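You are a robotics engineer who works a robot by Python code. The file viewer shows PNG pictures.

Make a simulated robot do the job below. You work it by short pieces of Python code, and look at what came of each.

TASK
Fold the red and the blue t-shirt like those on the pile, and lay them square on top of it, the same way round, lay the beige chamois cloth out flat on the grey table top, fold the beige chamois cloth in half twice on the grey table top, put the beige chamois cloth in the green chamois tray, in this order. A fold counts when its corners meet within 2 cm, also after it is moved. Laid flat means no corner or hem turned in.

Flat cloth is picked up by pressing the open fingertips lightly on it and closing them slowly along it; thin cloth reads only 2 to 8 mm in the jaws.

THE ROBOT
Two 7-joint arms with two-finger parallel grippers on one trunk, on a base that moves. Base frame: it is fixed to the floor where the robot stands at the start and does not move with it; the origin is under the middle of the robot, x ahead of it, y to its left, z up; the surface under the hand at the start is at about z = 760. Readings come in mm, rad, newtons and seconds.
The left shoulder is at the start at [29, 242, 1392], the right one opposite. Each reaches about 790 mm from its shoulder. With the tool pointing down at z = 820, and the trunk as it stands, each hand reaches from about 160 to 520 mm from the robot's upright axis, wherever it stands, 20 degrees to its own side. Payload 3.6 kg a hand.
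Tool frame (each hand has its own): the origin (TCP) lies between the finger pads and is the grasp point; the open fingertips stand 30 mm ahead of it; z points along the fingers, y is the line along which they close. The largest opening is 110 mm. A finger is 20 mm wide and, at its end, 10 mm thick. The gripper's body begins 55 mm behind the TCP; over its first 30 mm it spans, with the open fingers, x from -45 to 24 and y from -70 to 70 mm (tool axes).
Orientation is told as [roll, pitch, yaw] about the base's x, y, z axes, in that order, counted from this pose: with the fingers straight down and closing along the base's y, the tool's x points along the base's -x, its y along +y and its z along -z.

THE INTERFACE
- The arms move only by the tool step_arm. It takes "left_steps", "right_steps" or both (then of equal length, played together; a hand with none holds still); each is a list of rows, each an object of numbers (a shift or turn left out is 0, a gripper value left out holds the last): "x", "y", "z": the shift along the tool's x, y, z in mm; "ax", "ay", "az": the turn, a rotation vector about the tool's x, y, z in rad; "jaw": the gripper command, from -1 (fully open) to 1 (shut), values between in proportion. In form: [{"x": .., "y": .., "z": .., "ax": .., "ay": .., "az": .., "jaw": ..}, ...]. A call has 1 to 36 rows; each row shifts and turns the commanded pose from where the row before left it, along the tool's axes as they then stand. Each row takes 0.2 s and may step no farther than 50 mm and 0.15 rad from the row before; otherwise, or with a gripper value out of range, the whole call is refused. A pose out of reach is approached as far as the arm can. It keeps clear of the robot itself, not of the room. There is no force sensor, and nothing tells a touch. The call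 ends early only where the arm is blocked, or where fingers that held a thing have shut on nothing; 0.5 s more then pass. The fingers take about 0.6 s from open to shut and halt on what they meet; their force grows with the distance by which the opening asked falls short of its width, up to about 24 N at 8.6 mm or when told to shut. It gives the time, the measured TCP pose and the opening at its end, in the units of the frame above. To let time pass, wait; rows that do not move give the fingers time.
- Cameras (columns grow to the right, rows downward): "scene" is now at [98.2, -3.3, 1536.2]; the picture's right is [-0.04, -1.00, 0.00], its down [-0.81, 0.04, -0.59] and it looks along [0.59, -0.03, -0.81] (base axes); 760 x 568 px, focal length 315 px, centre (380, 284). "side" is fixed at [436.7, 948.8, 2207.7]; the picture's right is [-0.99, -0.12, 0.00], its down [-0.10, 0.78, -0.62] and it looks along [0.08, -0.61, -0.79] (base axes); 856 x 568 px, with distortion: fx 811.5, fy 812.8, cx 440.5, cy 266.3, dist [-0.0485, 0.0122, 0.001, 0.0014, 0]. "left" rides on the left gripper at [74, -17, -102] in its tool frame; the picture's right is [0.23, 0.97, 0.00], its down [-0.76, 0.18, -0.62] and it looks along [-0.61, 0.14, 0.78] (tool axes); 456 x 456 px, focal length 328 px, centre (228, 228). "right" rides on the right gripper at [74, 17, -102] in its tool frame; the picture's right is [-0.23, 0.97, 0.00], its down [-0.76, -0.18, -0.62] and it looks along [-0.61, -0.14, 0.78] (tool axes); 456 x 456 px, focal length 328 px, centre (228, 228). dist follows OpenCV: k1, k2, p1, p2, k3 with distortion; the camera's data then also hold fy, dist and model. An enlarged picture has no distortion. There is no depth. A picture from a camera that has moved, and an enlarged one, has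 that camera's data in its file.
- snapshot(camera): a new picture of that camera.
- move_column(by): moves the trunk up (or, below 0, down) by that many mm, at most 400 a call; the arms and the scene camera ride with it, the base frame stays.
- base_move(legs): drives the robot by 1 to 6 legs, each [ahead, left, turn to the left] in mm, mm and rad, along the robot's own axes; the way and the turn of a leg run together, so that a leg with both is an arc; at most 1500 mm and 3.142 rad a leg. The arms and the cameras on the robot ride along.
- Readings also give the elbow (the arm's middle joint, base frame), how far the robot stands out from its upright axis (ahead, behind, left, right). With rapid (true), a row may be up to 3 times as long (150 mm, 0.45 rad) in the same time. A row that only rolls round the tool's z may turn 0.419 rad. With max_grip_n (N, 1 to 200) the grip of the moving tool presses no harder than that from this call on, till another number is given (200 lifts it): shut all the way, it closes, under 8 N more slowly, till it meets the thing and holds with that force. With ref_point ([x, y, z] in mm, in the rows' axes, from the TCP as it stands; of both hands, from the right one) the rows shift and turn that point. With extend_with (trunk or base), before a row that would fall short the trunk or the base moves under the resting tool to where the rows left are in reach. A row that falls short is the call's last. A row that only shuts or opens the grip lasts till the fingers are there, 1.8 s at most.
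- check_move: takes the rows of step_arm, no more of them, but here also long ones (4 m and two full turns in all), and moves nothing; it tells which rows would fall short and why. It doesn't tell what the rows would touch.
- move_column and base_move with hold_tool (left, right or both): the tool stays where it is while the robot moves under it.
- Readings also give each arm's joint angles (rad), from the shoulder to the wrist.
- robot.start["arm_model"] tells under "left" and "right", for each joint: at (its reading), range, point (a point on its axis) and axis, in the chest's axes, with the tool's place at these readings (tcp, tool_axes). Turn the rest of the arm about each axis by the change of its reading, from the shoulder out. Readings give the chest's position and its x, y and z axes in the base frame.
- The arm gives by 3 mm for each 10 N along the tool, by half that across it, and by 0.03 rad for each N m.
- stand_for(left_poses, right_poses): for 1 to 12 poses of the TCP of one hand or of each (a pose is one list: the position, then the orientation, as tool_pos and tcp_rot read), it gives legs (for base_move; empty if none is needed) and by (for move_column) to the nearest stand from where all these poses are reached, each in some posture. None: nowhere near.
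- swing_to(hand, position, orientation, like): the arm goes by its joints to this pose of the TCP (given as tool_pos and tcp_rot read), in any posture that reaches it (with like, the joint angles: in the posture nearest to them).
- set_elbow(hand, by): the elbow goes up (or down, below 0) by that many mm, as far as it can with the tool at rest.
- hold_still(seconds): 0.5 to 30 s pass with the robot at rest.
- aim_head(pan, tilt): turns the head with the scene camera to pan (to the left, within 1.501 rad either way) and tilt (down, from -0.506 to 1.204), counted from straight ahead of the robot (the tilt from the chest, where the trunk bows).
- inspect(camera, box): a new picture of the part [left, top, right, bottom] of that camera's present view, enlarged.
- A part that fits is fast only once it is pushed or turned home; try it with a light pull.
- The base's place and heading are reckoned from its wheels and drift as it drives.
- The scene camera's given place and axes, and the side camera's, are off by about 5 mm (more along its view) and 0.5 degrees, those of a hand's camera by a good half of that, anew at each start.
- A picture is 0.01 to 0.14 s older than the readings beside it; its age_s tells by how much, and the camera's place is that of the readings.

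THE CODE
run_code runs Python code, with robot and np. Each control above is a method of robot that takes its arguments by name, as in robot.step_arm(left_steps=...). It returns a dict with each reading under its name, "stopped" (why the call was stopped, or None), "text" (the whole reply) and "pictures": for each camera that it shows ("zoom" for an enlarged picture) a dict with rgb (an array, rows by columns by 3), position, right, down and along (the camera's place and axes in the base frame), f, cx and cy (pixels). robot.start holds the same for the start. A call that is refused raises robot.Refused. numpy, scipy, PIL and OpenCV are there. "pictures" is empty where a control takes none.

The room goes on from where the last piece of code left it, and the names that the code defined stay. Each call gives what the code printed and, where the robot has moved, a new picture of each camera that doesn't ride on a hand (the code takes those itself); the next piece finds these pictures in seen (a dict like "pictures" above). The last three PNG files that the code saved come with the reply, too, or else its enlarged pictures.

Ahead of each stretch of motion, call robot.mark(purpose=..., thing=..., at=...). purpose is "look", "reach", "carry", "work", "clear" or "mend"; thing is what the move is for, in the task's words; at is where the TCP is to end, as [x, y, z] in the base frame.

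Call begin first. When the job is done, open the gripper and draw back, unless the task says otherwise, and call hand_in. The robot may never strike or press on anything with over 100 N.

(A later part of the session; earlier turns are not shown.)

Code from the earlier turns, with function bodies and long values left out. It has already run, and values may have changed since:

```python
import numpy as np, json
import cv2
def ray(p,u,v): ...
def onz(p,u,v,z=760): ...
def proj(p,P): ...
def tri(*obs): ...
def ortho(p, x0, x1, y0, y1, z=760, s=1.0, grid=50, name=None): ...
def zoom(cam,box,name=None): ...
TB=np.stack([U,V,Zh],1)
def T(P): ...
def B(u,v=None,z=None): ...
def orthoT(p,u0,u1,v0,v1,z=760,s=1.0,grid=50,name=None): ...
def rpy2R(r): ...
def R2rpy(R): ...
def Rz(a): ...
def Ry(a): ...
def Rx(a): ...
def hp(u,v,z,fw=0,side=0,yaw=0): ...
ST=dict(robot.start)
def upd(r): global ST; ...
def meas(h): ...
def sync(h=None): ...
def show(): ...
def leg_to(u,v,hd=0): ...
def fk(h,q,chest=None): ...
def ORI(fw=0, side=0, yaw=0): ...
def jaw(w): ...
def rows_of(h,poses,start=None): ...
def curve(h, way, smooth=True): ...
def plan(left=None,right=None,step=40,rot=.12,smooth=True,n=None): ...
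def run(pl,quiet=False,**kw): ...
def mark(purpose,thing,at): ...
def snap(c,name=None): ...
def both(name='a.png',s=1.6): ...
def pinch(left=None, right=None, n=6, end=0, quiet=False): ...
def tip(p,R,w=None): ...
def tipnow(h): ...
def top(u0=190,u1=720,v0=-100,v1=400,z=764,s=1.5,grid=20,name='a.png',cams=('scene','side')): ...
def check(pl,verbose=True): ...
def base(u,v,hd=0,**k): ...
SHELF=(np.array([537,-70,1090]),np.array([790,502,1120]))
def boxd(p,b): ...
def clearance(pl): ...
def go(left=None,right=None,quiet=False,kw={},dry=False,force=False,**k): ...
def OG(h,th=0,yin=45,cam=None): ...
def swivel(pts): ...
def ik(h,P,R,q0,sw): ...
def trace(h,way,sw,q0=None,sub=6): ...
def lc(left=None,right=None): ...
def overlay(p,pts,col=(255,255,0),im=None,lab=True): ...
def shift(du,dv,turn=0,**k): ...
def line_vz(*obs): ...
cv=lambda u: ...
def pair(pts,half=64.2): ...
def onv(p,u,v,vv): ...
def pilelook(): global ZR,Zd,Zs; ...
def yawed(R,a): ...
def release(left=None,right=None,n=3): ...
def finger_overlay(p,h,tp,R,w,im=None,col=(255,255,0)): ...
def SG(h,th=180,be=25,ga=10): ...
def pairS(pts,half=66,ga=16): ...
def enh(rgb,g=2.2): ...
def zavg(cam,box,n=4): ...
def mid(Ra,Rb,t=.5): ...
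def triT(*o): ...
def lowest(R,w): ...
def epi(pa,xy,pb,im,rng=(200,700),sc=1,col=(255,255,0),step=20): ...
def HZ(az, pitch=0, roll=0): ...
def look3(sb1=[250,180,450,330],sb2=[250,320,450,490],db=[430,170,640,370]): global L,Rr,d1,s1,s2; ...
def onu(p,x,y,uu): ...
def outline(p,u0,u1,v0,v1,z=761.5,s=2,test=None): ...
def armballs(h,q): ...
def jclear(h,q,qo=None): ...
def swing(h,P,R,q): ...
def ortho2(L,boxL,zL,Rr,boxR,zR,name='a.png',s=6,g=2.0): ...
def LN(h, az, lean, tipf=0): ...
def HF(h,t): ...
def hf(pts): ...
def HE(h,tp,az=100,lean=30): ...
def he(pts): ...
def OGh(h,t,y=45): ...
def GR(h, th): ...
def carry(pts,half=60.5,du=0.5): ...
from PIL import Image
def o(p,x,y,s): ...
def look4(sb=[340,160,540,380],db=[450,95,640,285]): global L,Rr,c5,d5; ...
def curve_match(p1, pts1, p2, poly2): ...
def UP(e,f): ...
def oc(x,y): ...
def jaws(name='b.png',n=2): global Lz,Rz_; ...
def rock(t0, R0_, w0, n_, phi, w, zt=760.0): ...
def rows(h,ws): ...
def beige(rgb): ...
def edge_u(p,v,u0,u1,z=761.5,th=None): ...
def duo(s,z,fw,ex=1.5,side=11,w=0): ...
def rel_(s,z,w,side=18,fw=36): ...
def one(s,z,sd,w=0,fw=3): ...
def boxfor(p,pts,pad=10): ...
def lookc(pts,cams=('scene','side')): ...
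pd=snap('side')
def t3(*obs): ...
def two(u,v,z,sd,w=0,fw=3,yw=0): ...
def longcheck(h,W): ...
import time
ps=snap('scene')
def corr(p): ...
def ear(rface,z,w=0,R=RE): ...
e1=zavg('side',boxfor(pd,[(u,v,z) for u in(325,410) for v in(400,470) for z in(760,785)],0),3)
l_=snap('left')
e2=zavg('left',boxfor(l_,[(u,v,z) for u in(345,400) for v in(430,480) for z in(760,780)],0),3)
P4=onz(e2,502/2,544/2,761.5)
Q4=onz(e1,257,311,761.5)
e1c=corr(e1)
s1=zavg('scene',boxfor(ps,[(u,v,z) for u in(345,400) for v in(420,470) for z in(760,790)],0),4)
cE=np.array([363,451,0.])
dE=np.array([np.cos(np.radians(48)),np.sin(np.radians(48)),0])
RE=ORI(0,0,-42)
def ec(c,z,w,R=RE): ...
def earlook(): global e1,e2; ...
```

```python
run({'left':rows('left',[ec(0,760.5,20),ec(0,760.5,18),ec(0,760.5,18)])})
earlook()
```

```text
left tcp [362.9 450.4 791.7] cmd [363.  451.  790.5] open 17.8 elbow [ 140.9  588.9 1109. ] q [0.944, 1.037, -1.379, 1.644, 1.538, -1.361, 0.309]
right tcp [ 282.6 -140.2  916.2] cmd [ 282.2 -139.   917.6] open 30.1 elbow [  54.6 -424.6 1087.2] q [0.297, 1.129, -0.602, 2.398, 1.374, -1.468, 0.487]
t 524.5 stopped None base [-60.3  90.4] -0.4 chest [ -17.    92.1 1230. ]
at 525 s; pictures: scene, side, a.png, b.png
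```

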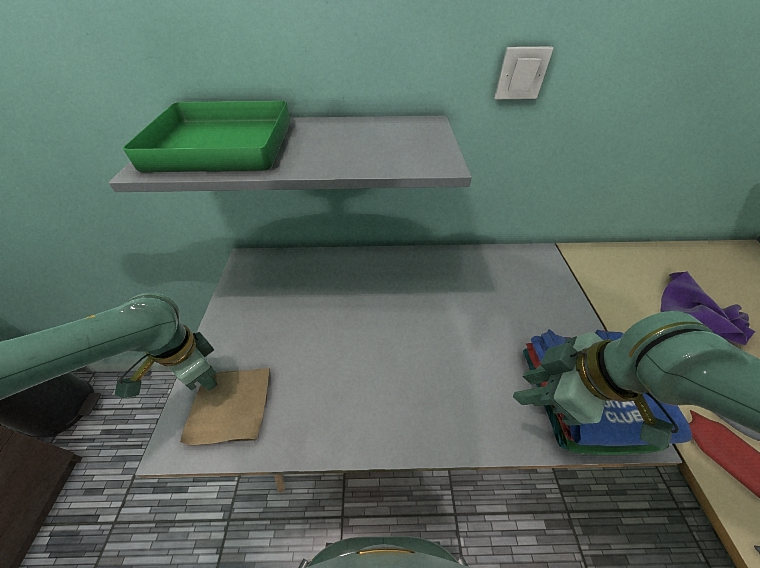

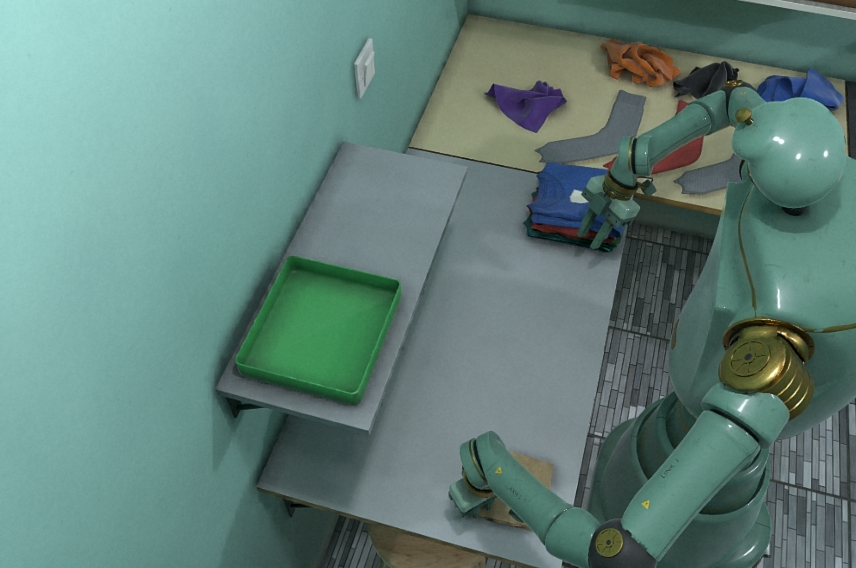

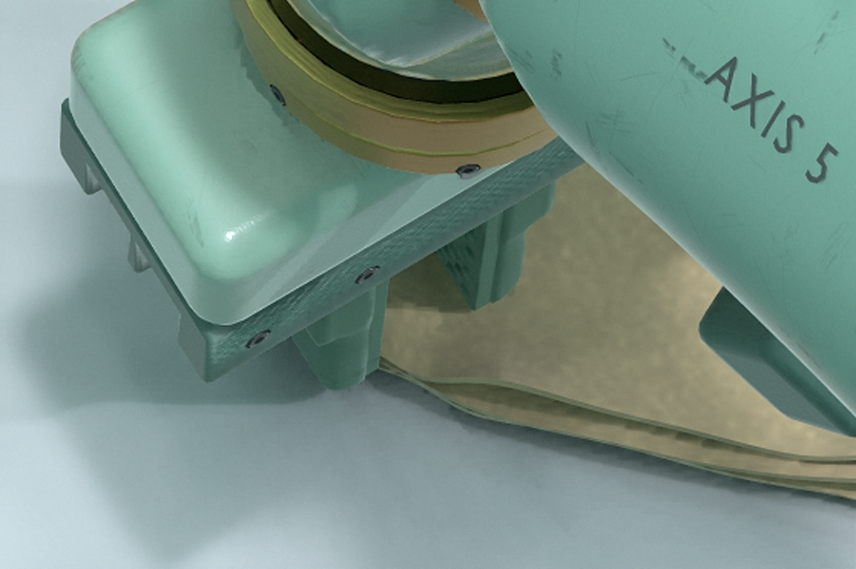

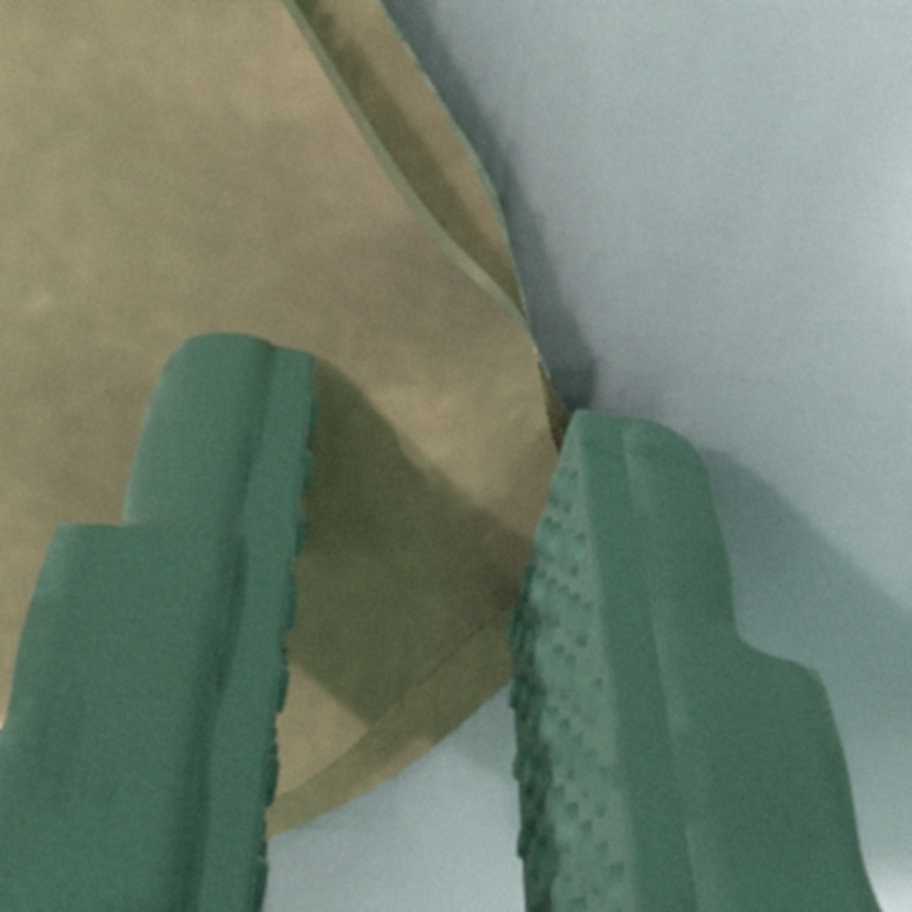

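```python
run({'left':rows('left',[ec(0,760.5,21),ec(0,760.5,24),ec(0,760.5,27),ec(0,760.5,29),ec(0,760.5,29)])},True)
earlook()
```

```text
at 526 s; pictures: scene, side, a.png, b.png
```

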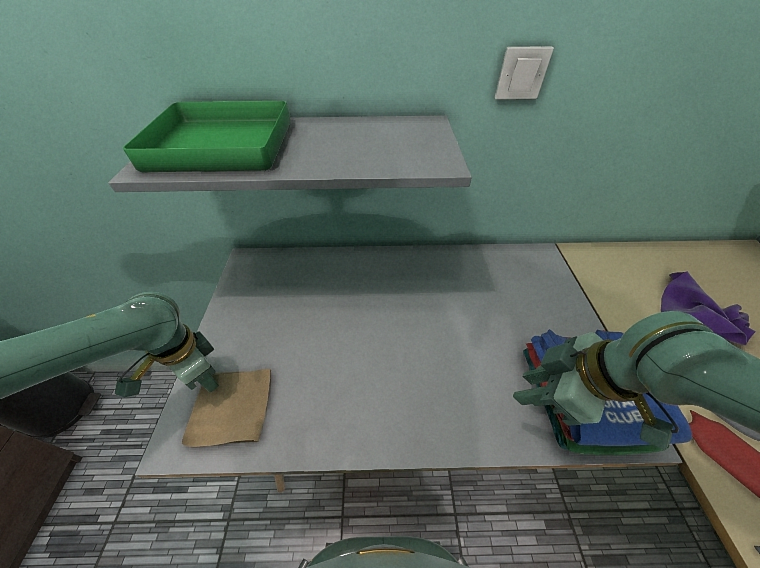

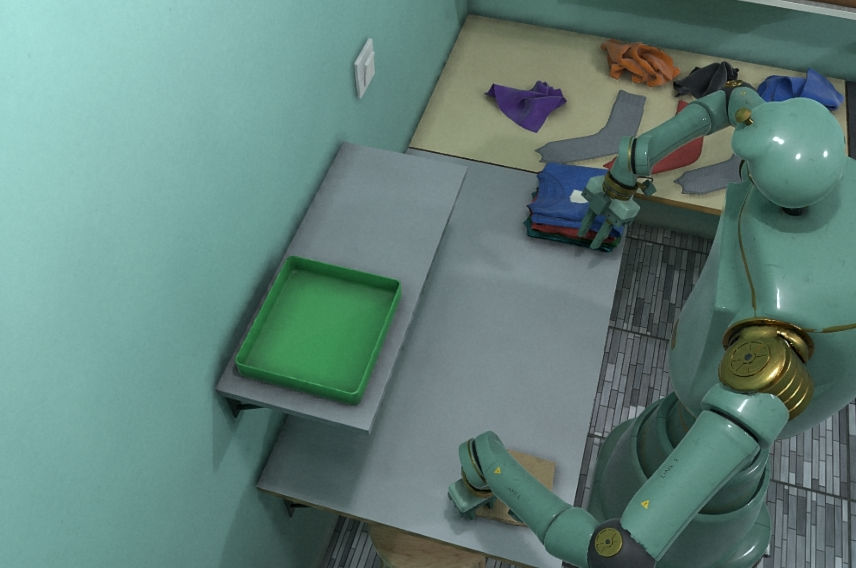

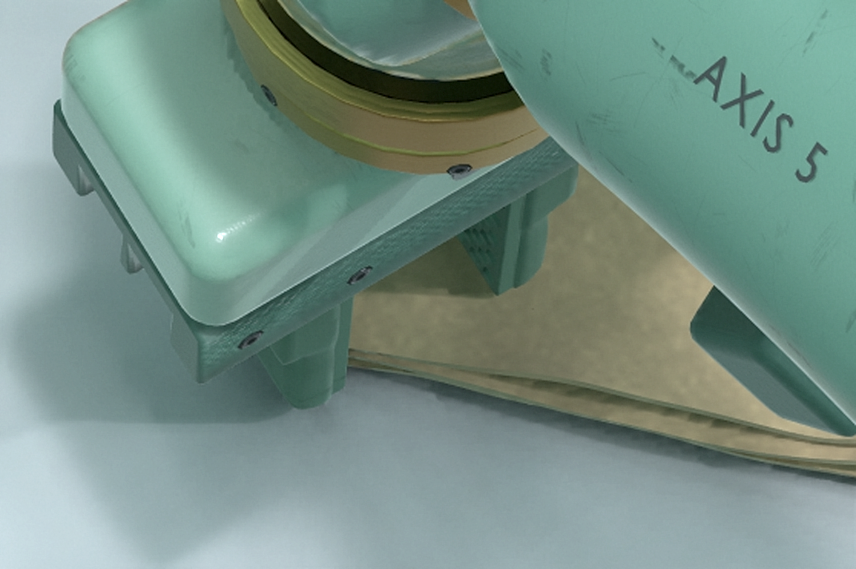

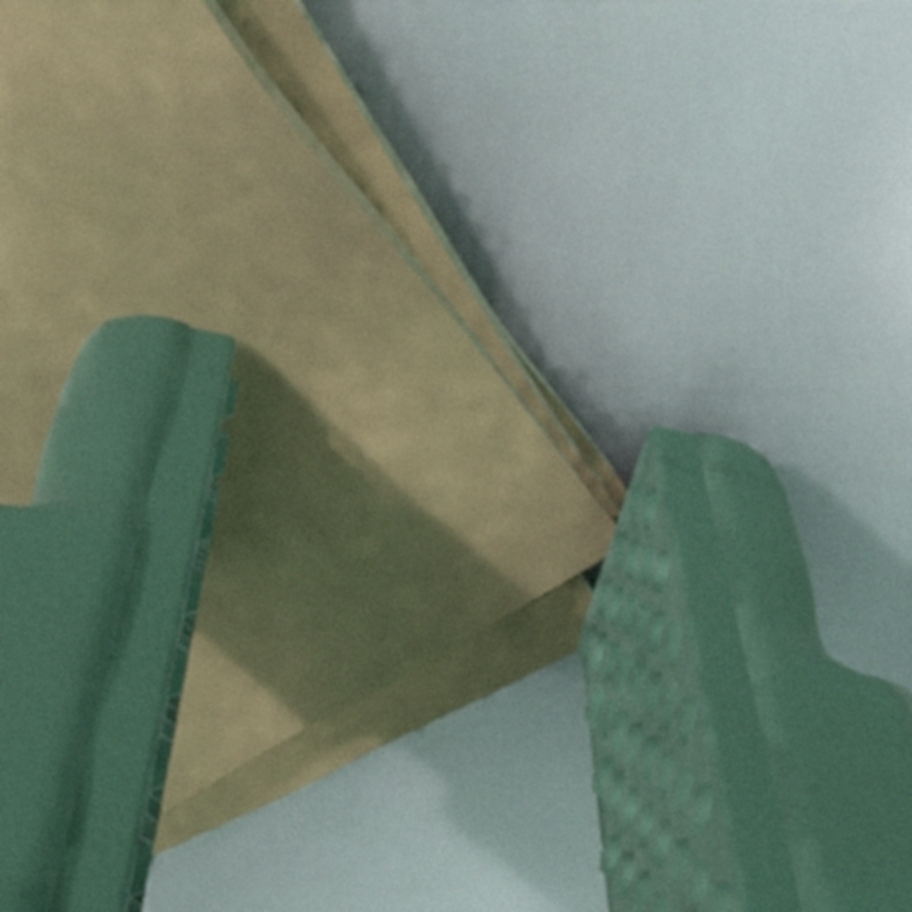

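```python
mark('clear','beige chamois cloth',cE+dE*-14+[0,0,835])
go(left=[ec(0,772,29),ec(-14,805,29)],step=[6,16])
time.sleep(1.0)
e1=zavg('side',boxfor(pd,[(u,v,z) for u in(325,410) for v in(400,470) for z in(760,785)],0),3);Image.fromarray(enh(e1['rgb'],1.3)).save('a.png')
e2=zavg('left',[190,50,350,210],3);Image.fromarray(cv2.resize(enh(e2['rgb'],1.5),(912,912),interpolation=cv2.INTER_CUBIC)).save('b.png')
```

```text
left tcp [353.9 440.2 833.3] cmd [353.6 440.6 835. ] open 29.4 elbow [ 135.4  600.1 1127. ] q [0.998, 1.101, -1.37, 1.799, 1.597, -1.473, 0.424]
right tcp [ 283.1 -139.9  916.3] cmd [ 282.2 -139.   917.6] open 30.1 elbow [  54.6 -424.6 1087.2] q [0.297, 1.129, -0.602, 2.398, 1.374, -1.468, 0.489]
t 527.6 stopped None base [-60.3  90.4] -0.4 chest [ -16.4   92.7 1229.9]
at 528 s; pictures: scene, side, a.png, b.png
```

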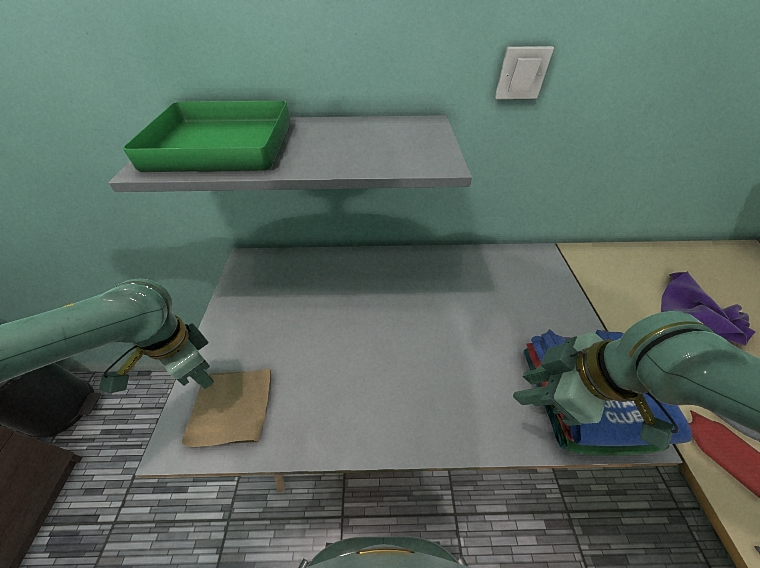

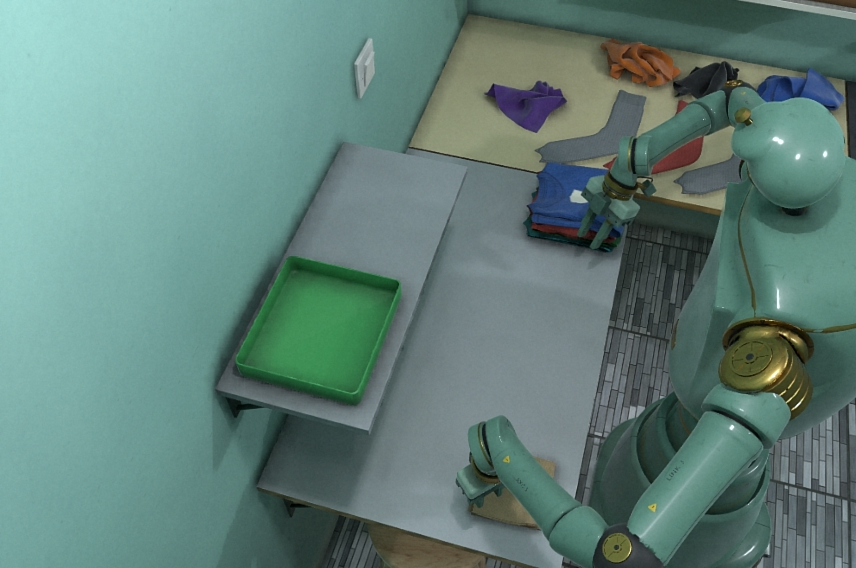

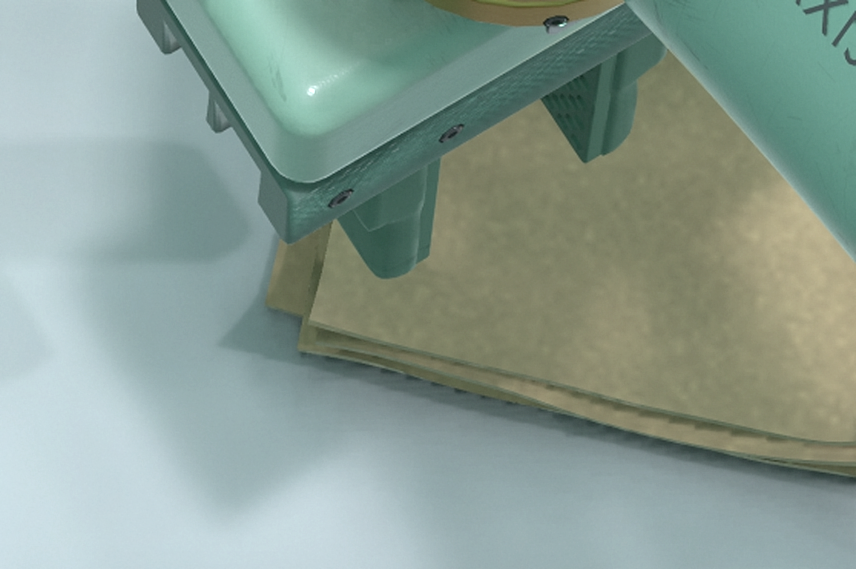

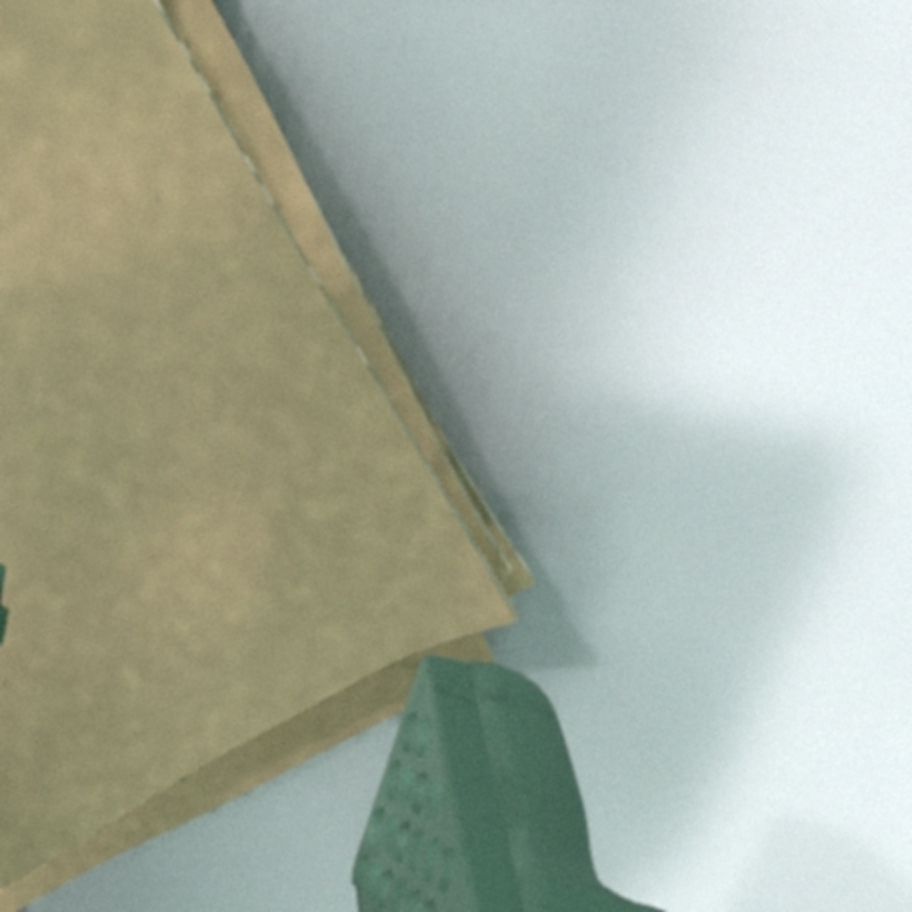

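```python
dS=onz(e2,535/2,582/2,764.5)-onz(e1,298,349,764.5);e1c=corr(e1)
L1=triT(o(e1c,309,321,1),o(e2,516,622,2));L3=T(onz(e1c,298,349,764.5));L4=T(onz(e1c,268,305,761))
print(L1,L3,L4,np.linalg.norm(L1[0]-L4),np.linalg.norm(L3-L4))
e3=zavg('side',boxfor(pd,[(u,v,z) for u in(230,300) for v in(415,470) for z in(760,785)],0),4);Image.fromarray(enh(e3['rgb'],1.3)).save('a.png')
ps=snap('scene')
tp=[(u,v,z) for u in(530,790) for v in(220,510) for z in(1090,1160)]
ts=zavg('scene',boxfor(ps,tp,0),3);Image.fromarray(enh(ts['rgb'],1.3)).save('b.png')
td=zavg('side',boxfor(pd,tp,5),3);Image.fromarray(enh(td['rgb'],1.2)).save('c.png')
print({k:v for k,v in ST.items() if k not in('pictures',)}.get('text'))
```

```text
(array([373.3, 462.2, 772.1]), [0.2, 0.2]) [374.3 464.8 764.5] [381.5 457.3 761. ] 14.644452874723592 10.969958978957024
t: 527.6
left_tool_pos: [416.1, 382.0, 833.3]
left_tcp_rot: [0.0, -0.002, -0.883]
left_opening: 29.4
left_joint angles: [0.998, 1.101, -1.37, 1.799, 1.597, -1.473, 0.424]
left_elbow: [224.1, 572.9, 1127.0]
right_tool_pos: [258.8, -180.9, 916.3]
right_tcp_rot: [-0.021, -0.405, 0.779]
right_opening: 30.1
right_joint angles: [0.297, 1.129, -0.602, 2.398, 1.374, -1.468, 0.489]
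right_elbow: [-9.9, -428.0, 1087.2]
left joints allow a turn about the tool's z of: [3.316, -2.443]
trunk travel left (down, up): [-344.0, 419.0]
robot x, y, heading: [-46.0, 98.4, -0.158]
stands out: [470.0, 320.0, 580.0, 590.0]
chest position: [-2.3, 94.1, 1229.9]
chest axes: [[0.9826, -0.1483, -0.1119], [0.1492, 0.9888, -0.0001], [0.1107, -0.0166, 0.9937]]
head pan, tilt: [-0.002, 0.848]
at 528 s; pictures: a.png, b.png, c.png
```

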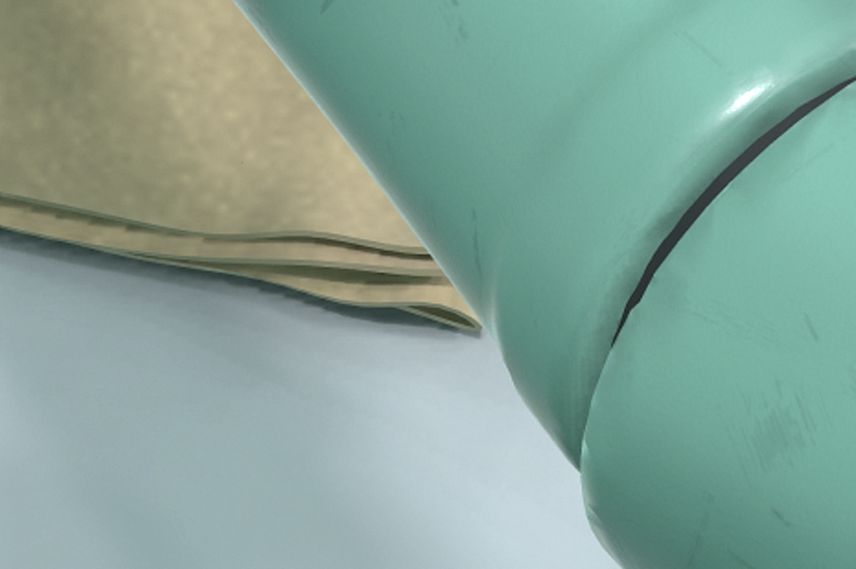

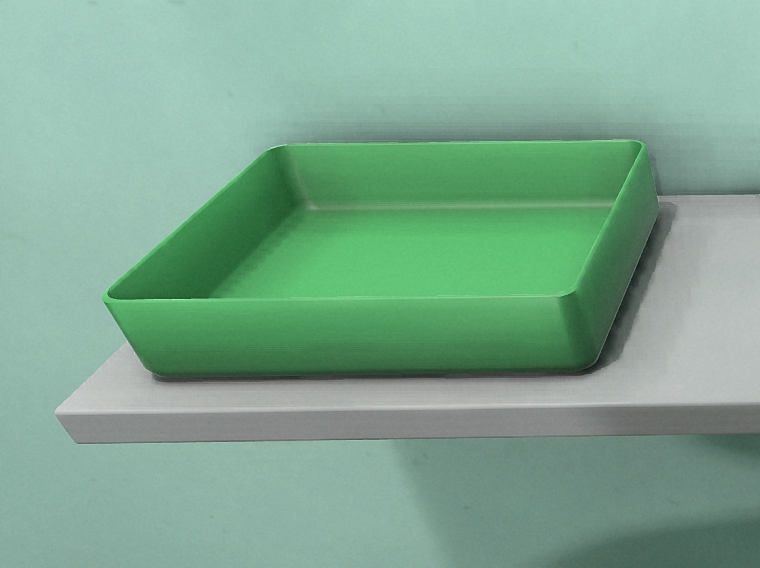

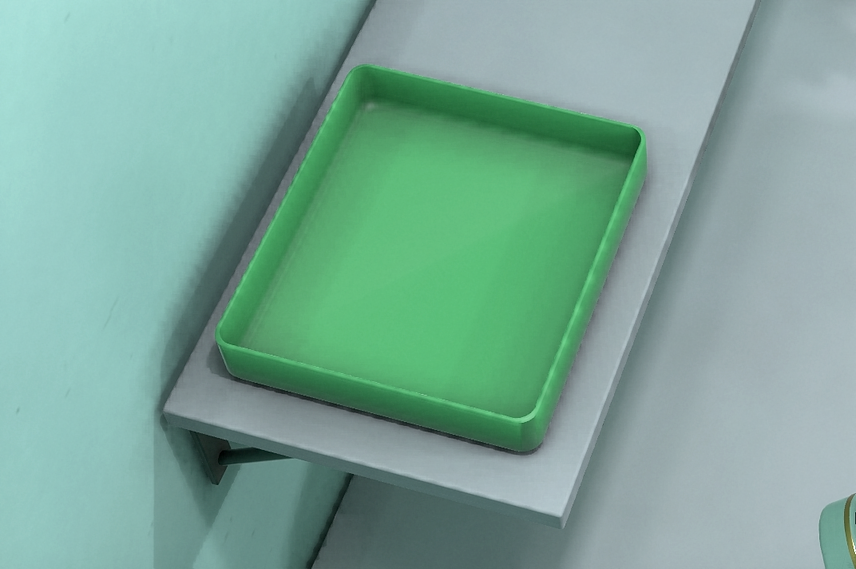

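```python
mark('mend','beige chamois cloth',(254,438,795))
d2=np.array([-np.sqrt(.5),np.sqrt(.5),0]);R2=ORI(0,0,40)
go(left=[tip((305,436,815),ORI(0,0,0),24),tip((260,432,803),R2,20)],step=20,rot=.145)
e1=zavg('side',boxfor(pd,[(u,v,z) for u in(225,300) for v in(410,470) for z in(760,785)],0),3);Image.fromarray(enh(e1['rgb'],1.3)).save('a.png')
e2=zavg('left',[170,50,330,210],3);Image.fromarray(cv2.resize(enh(e2['rgb'],1.3),(912,912),interpolation=cv2.INTER_CUBIC)).save('b.png')
s1=zavg('scene',boxfor(ps,[(u,v,z) for u in(225,290) for v in(410,470) for z in(760,790)],0),3);Image.fromarray(enh(s1['rgb'],1.3)).save('c.png')
```

```text
left tcp [259.5 430.9 831.7] cmd [260. 432. 833.] open 20.6 elbow [  83.7  625.7 1146.1] q [0.848, 1.283, -1.393, 2.129, 1.412, -1.398, 2.035]
right tcp [ 282.9 -139.9  916.3] cmd [ 282.2 -139.   917.6] open 30.1 elbow [  54.6 -424.6 1087.2] q [0.297, 1.129, -0.602, 2.398, 1.374, -1.468, 0.489]
t 530.0 stopped None base [-60.3  90.4] -0.4 chest [ -16.7   92.5 1229.9]
at 530 s; pictures: scene, side, a.png, b.png, c.png
```

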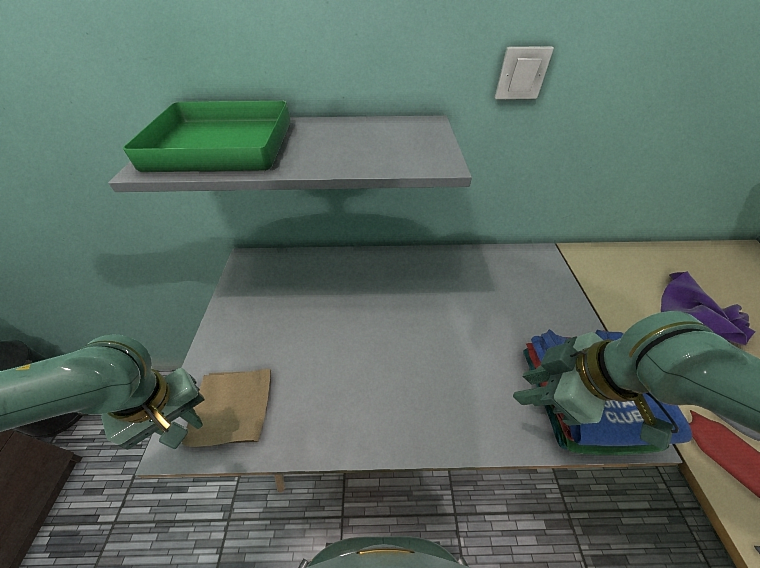

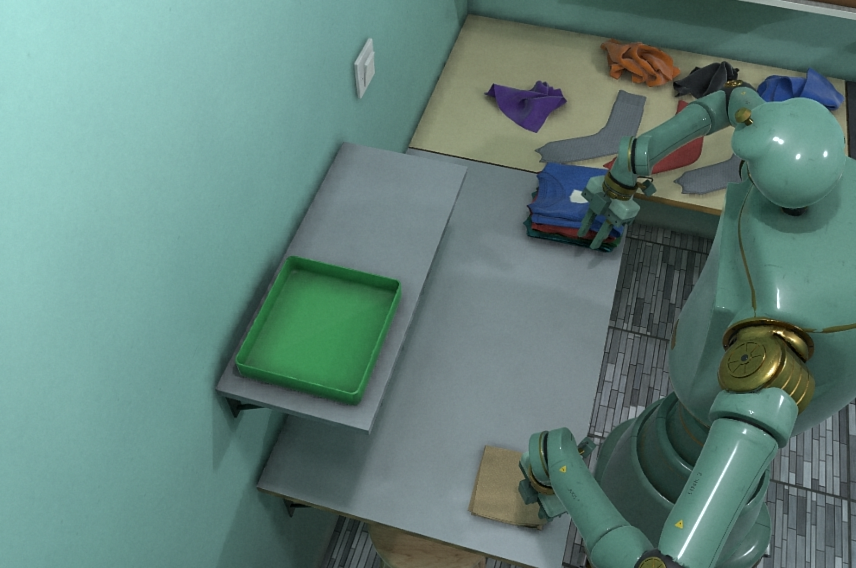

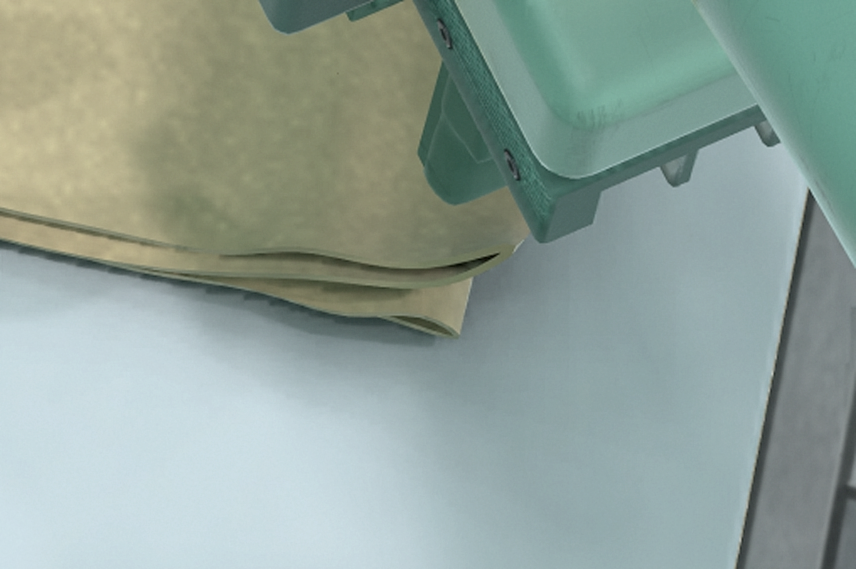

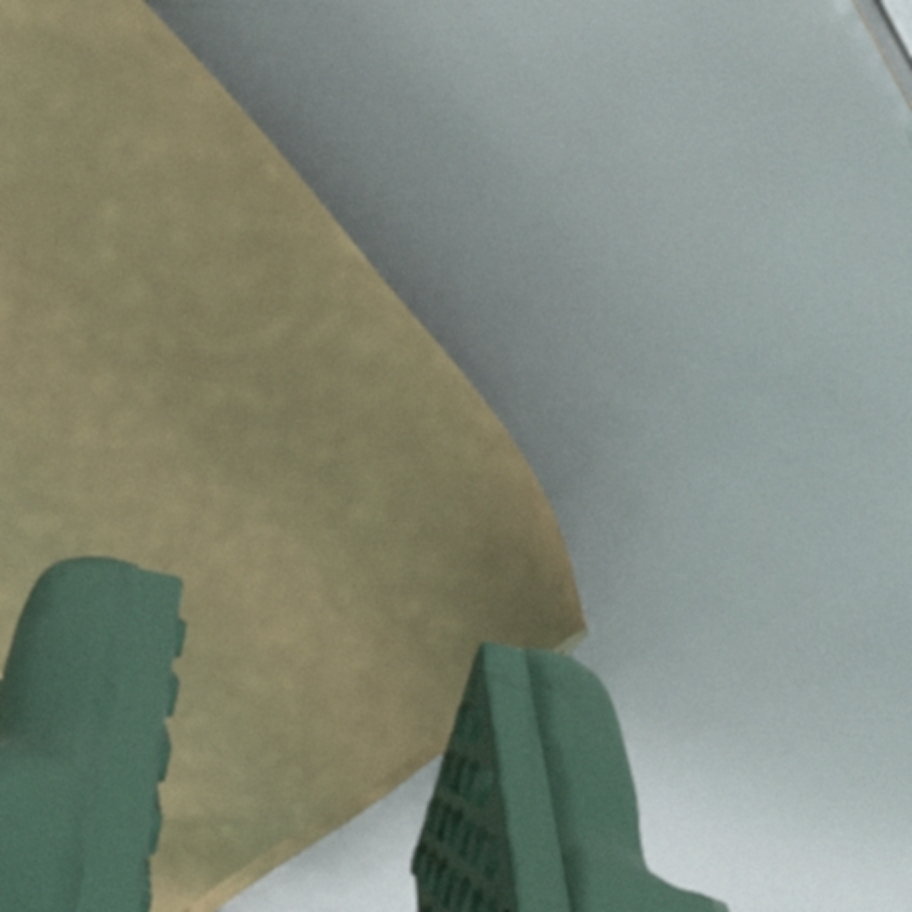

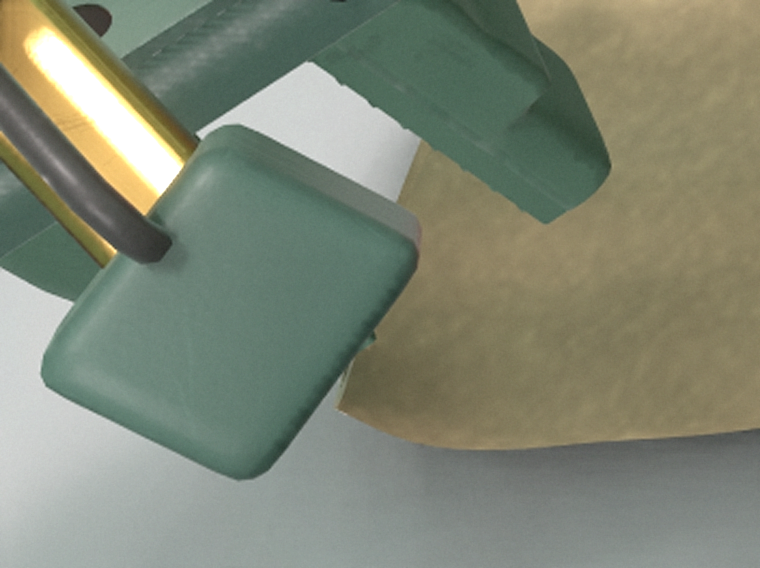

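```python
e1c=corr(e1)
U=triT(o(e1c,515,249,1),o(e2,587,632,2));Lo=T(onz(e1c,460,336,762));print(U,Lo,np.linalg.norm(U[0]-Lo))
print(triT(o(s1,337,410,1),o(e2,587,632,2)))
print([np.round(T(onz(e2,x/2,y/2,769)),1) for x,y in[(145,0),(330,215),(480,395),(540,490)]])
```

```text
(array([241.1, 448.5, 778.9]), [2.2, 2.2]) [244.1 458.  762. ] 19.61784901562858
(array([256.8, 480.8, 711.5]), [1.4, 1.4])
[array([243.9, 385.4, 769. ]), array([241.9, 407. , 769. ]), array([240.4, 427.4, 769. ]), array([240.9, 438.1, 769. ])]
at 530 s; pictures: none, as the robot has not moved
```

```python
cE=np.array([251.5,439.5,0.]);dE=np.array([np.cos(np.radians(130)),np.sin(np.radians(130)),0]);RE=R2
def ec(c,z,w): return tip(cE+dE*c+[0,0,z],RE,w)
go(left=[ec(-3,783,21),ec(0,772,21),ec(0,761,21)],step=[12,6,4],quiet=True)
run({'left':rows('left',[ec(0,760.5,21),ec(0,760.5,21),ec(0,760.5,24),ec(0,760.5,27),ec(0,760.5,27),ec(0,760.5,27)])})
e1=zavg('side',boxfor(pd,[(u,v,z) for u in(225,300) for v in(410,470) for z in(760,785)],0),3);Image.fromarray(enh(e1['rgb'],1.3)).save('a.png')
e2=zavg('left',[150,90,310,250],3);Image.fromarray(cv2.resize(enh(e2['rgb'],1.3),(912,912),interpolation=cv2.INTER_CUBIC)).save('b.png')
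```

```text
left tcp [251.6 438.4 791.8] cmd [251.5 439.5 790.5] open 25.9 elbow [  85.7  620.9 1134.1] q [0.82, 1.251, -1.477, 2.04, 1.293, -1.26, 1.995]
right tcp [ 282.6 -140.2  916.3] cmd [ 282.2 -139.   917.6] open 30.1 elbow [  54.6 -423.7 1087.1] q [0.297, 1.129, -0.604, 2.398, 1.374, -1.468, 0.487]
t 532.9 stopped None base [-60.3  90.4] -0.4 chest [ -17.2   92.2 1230.1]
at 533 s; pictures: scene, side, a.png, b.png
```

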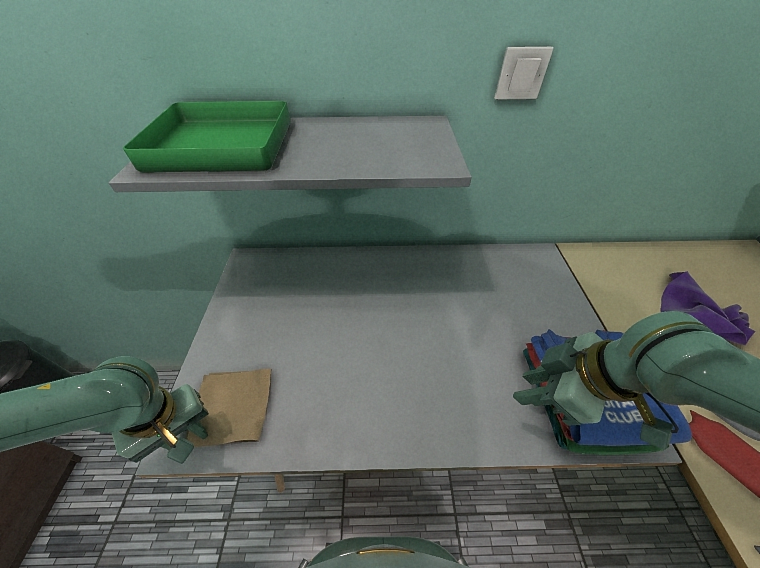

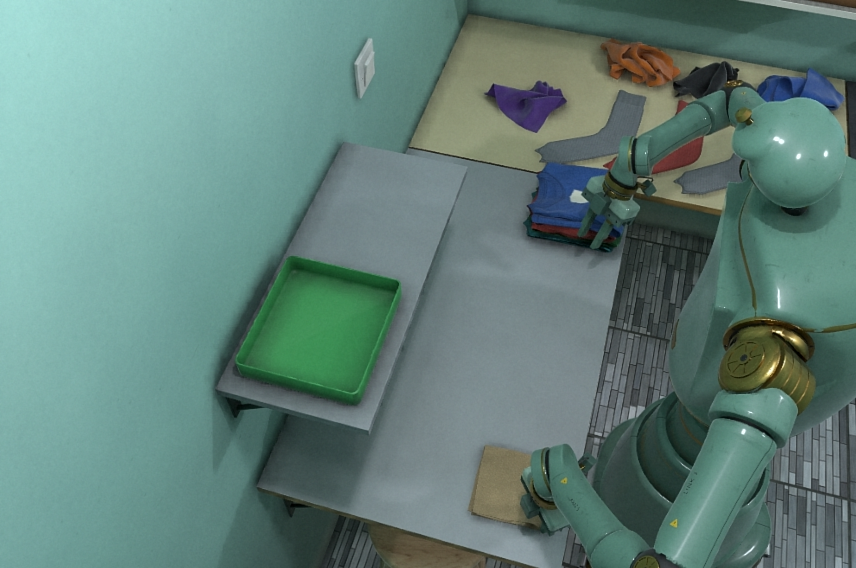

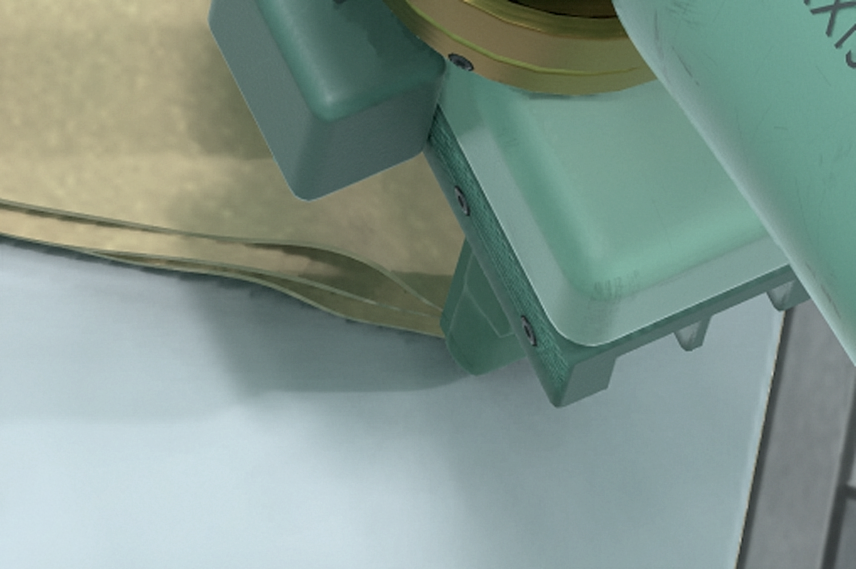

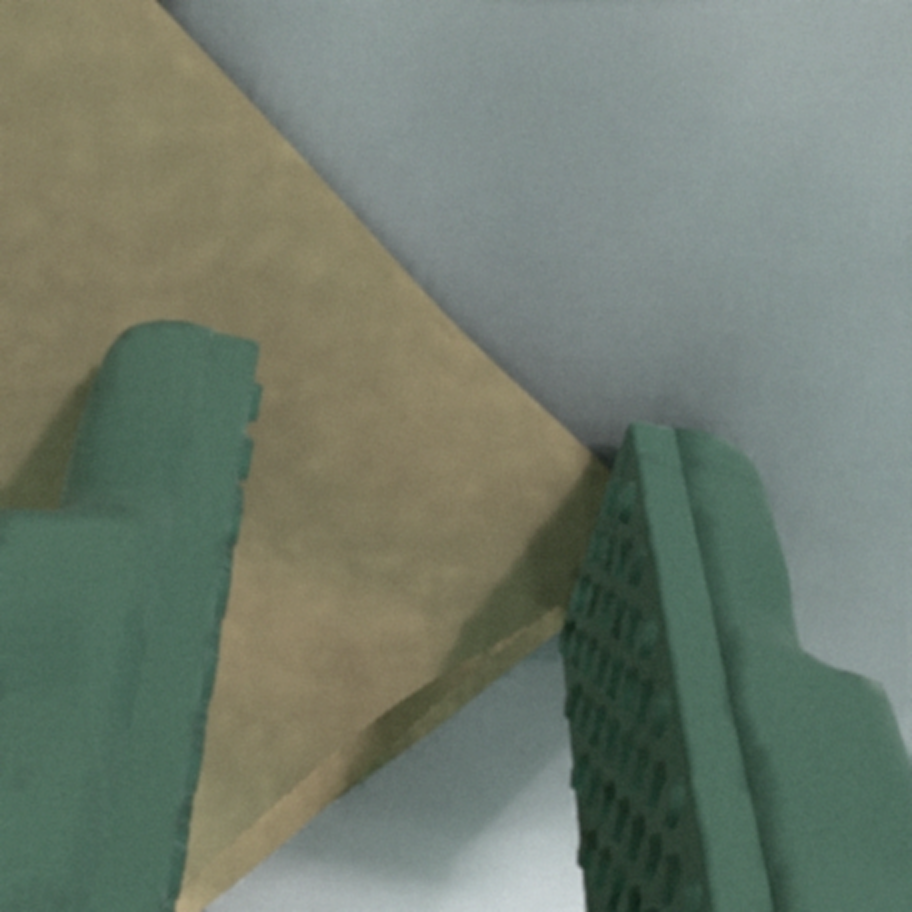

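```python
def shiftcam(p,d): 
    q=dict(p);q['position']=np.array(p['position'])+B(np.array(d,float))-B(np.zeros(3));return q
prs={'NL':((106,298),(531,420)),'NR':((573,294),(641,130)),'FR':((642,143),(357,68)),'FL':((279,146),(220,342)),'shelfNL':((56,412),(562,517))}
for k,(p1,p2) in prs.items():
    print(k,'raw',triT(o(ts,*p1,1),o(td,*p2,1)),'corr',triT(o(shiftcam(ts,(-3,6,0)),*p1,1),o(shiftcam(td,(-10,10,-8)),*p2,1)))
print('side offset on table',dS@TB)
for k,(p1,p2) in prs.items():
    print(k,[np.round(T(onz(ts,*p1,z))[:2],1) for z in((1150,1158) if k!='shelfNL' else (1115,1120))],[np.round(T(onz(td,*p2,z))[:2],1) for z in((1150,1158) if k!='shelfNL' else (1115,1120))])
print('tray foot front',T(onz(ts,370,375,1115)),T(onz(ts,370,375,1120)),'shelf edge',T(onz(ts,370,408,1115)),T(onz(ts,370,408,1120)))
print(SHELF)
```

```text
NL raw (array([ 560.7,  475.9, 1160.6]), [7.7, 7.7]) corr (array([ 553.6,  484.6, 1158.3]), [2.3, 2.3])
NR raw (array([ 564.2,  264. , 1160.7]), [7.3, 7.3]) corr (array([ 556.2,  272.6, 1158.6]), [1.9, 1.9])
FR raw (array([ 753.2,  268.6, 1161.9]), [8.7, 8.7]) corr (array([ 744.1,  277. , 1159.8]), [3.4, 3.4])
FL raw (array([ 751. ,  478.1, 1160.7]), [8.7, 8.7]) corr (array([ 742.8,  486.2, 1158.4]), [3.3, 3.3])
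shelfNL raw (array([ 533.2,  509.2, 1119.5]), [8.1, 8.1]) corr (array([ 526.3,  518. , 1117.3]), [2.8, 2.8])
side offset on table [-13.28198658  15.59859331   0.        ]
NL [array([570.2, 492.4]), array([553.3, 478.5])] [array([569.8, 464.5]), array([567.6, 468.5])]
NR [array([574.2, 273.7]), array([557.2, 267.3])] [array([572. , 248.7]), array([569.8, 254.5])]
FR [array([768.3, 279.4]), array([744.5, 272.9])] [array([764.4, 250.5]), array([760.8, 256.2])]
FL [array([763.5, 493.6]), array([739.8, 479.6])] [array([762.8, 464.9]), array([759.3, 468.9])]
shelfNL [array([529.2, 515.3]), array([520.8, 507.3])] [array([541.1, 501.3]), array([539.9, 503.6])]
tray foot front [ 562.9  380.3 1115. ] [ 553.9  374.8 1120. ] shelf edge [ 532.6  369.1 1115. ] [ 524.2  363.8 1120. ]
(array([ 537,  -70, 1090]), array([ 790,  502, 1120]))
at 533 s; pictures: none, as the robot has not moved
```

```python
mark('clear','beige chamois cloth',(305,412,850))
go(left=[ec(0,774,27),tip((275,428,810),ORI(0,0,25),14),tip((305,412,820),ORI(6,0,3),0)],step=[7,16,16])
upd(robot.hold_still(seconds=1.0))
e1=zavg('side',boxfor(pd,[(u,v,z) for u in(225,400) for v in(380,480) for z in(760,785)],0),3);Image.fromarray(enh(e1['rgb'],1.3)).save('a.png')
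l_=snap('left');Image.fromarray(cv2.resize(enh(l_['rgb'],1.2),None,fx=2,fy=2)).save('b.png')
ps=snap('scene');s1=zavg('scene',boxfor(ps,[(u,v,z) for u in(225,400) for v in(300,470) for z in(760,790)],0),3);Image.fromarray(enh(s1['rgb'],1.3)).save('c.png')
```

```text
left tcp [301.8 411.  848.3] cmd [301.9 412.  849.8] open 0.0 elbow [ 106.4  617.  1141.2] q [0.949, 1.215, -1.414, 2.112, 1.382, -1.415, 1.442]
right tcp [ 283.  -139.9  916.3] cmd [ 282.2 -139.   917.6] open 30.1 elbow [  54.4 -424.7 1086.8] q [0.297, 1.129, -0.602, 2.398, 1.374, -1.468, 0.489]
t 535.2 stopped None base [-60.3  90.4] -0.4 chest [ -16.6   92.6 1230. ]
at 536 s; pictures: scene, side, a.png, b.png, c.png
```

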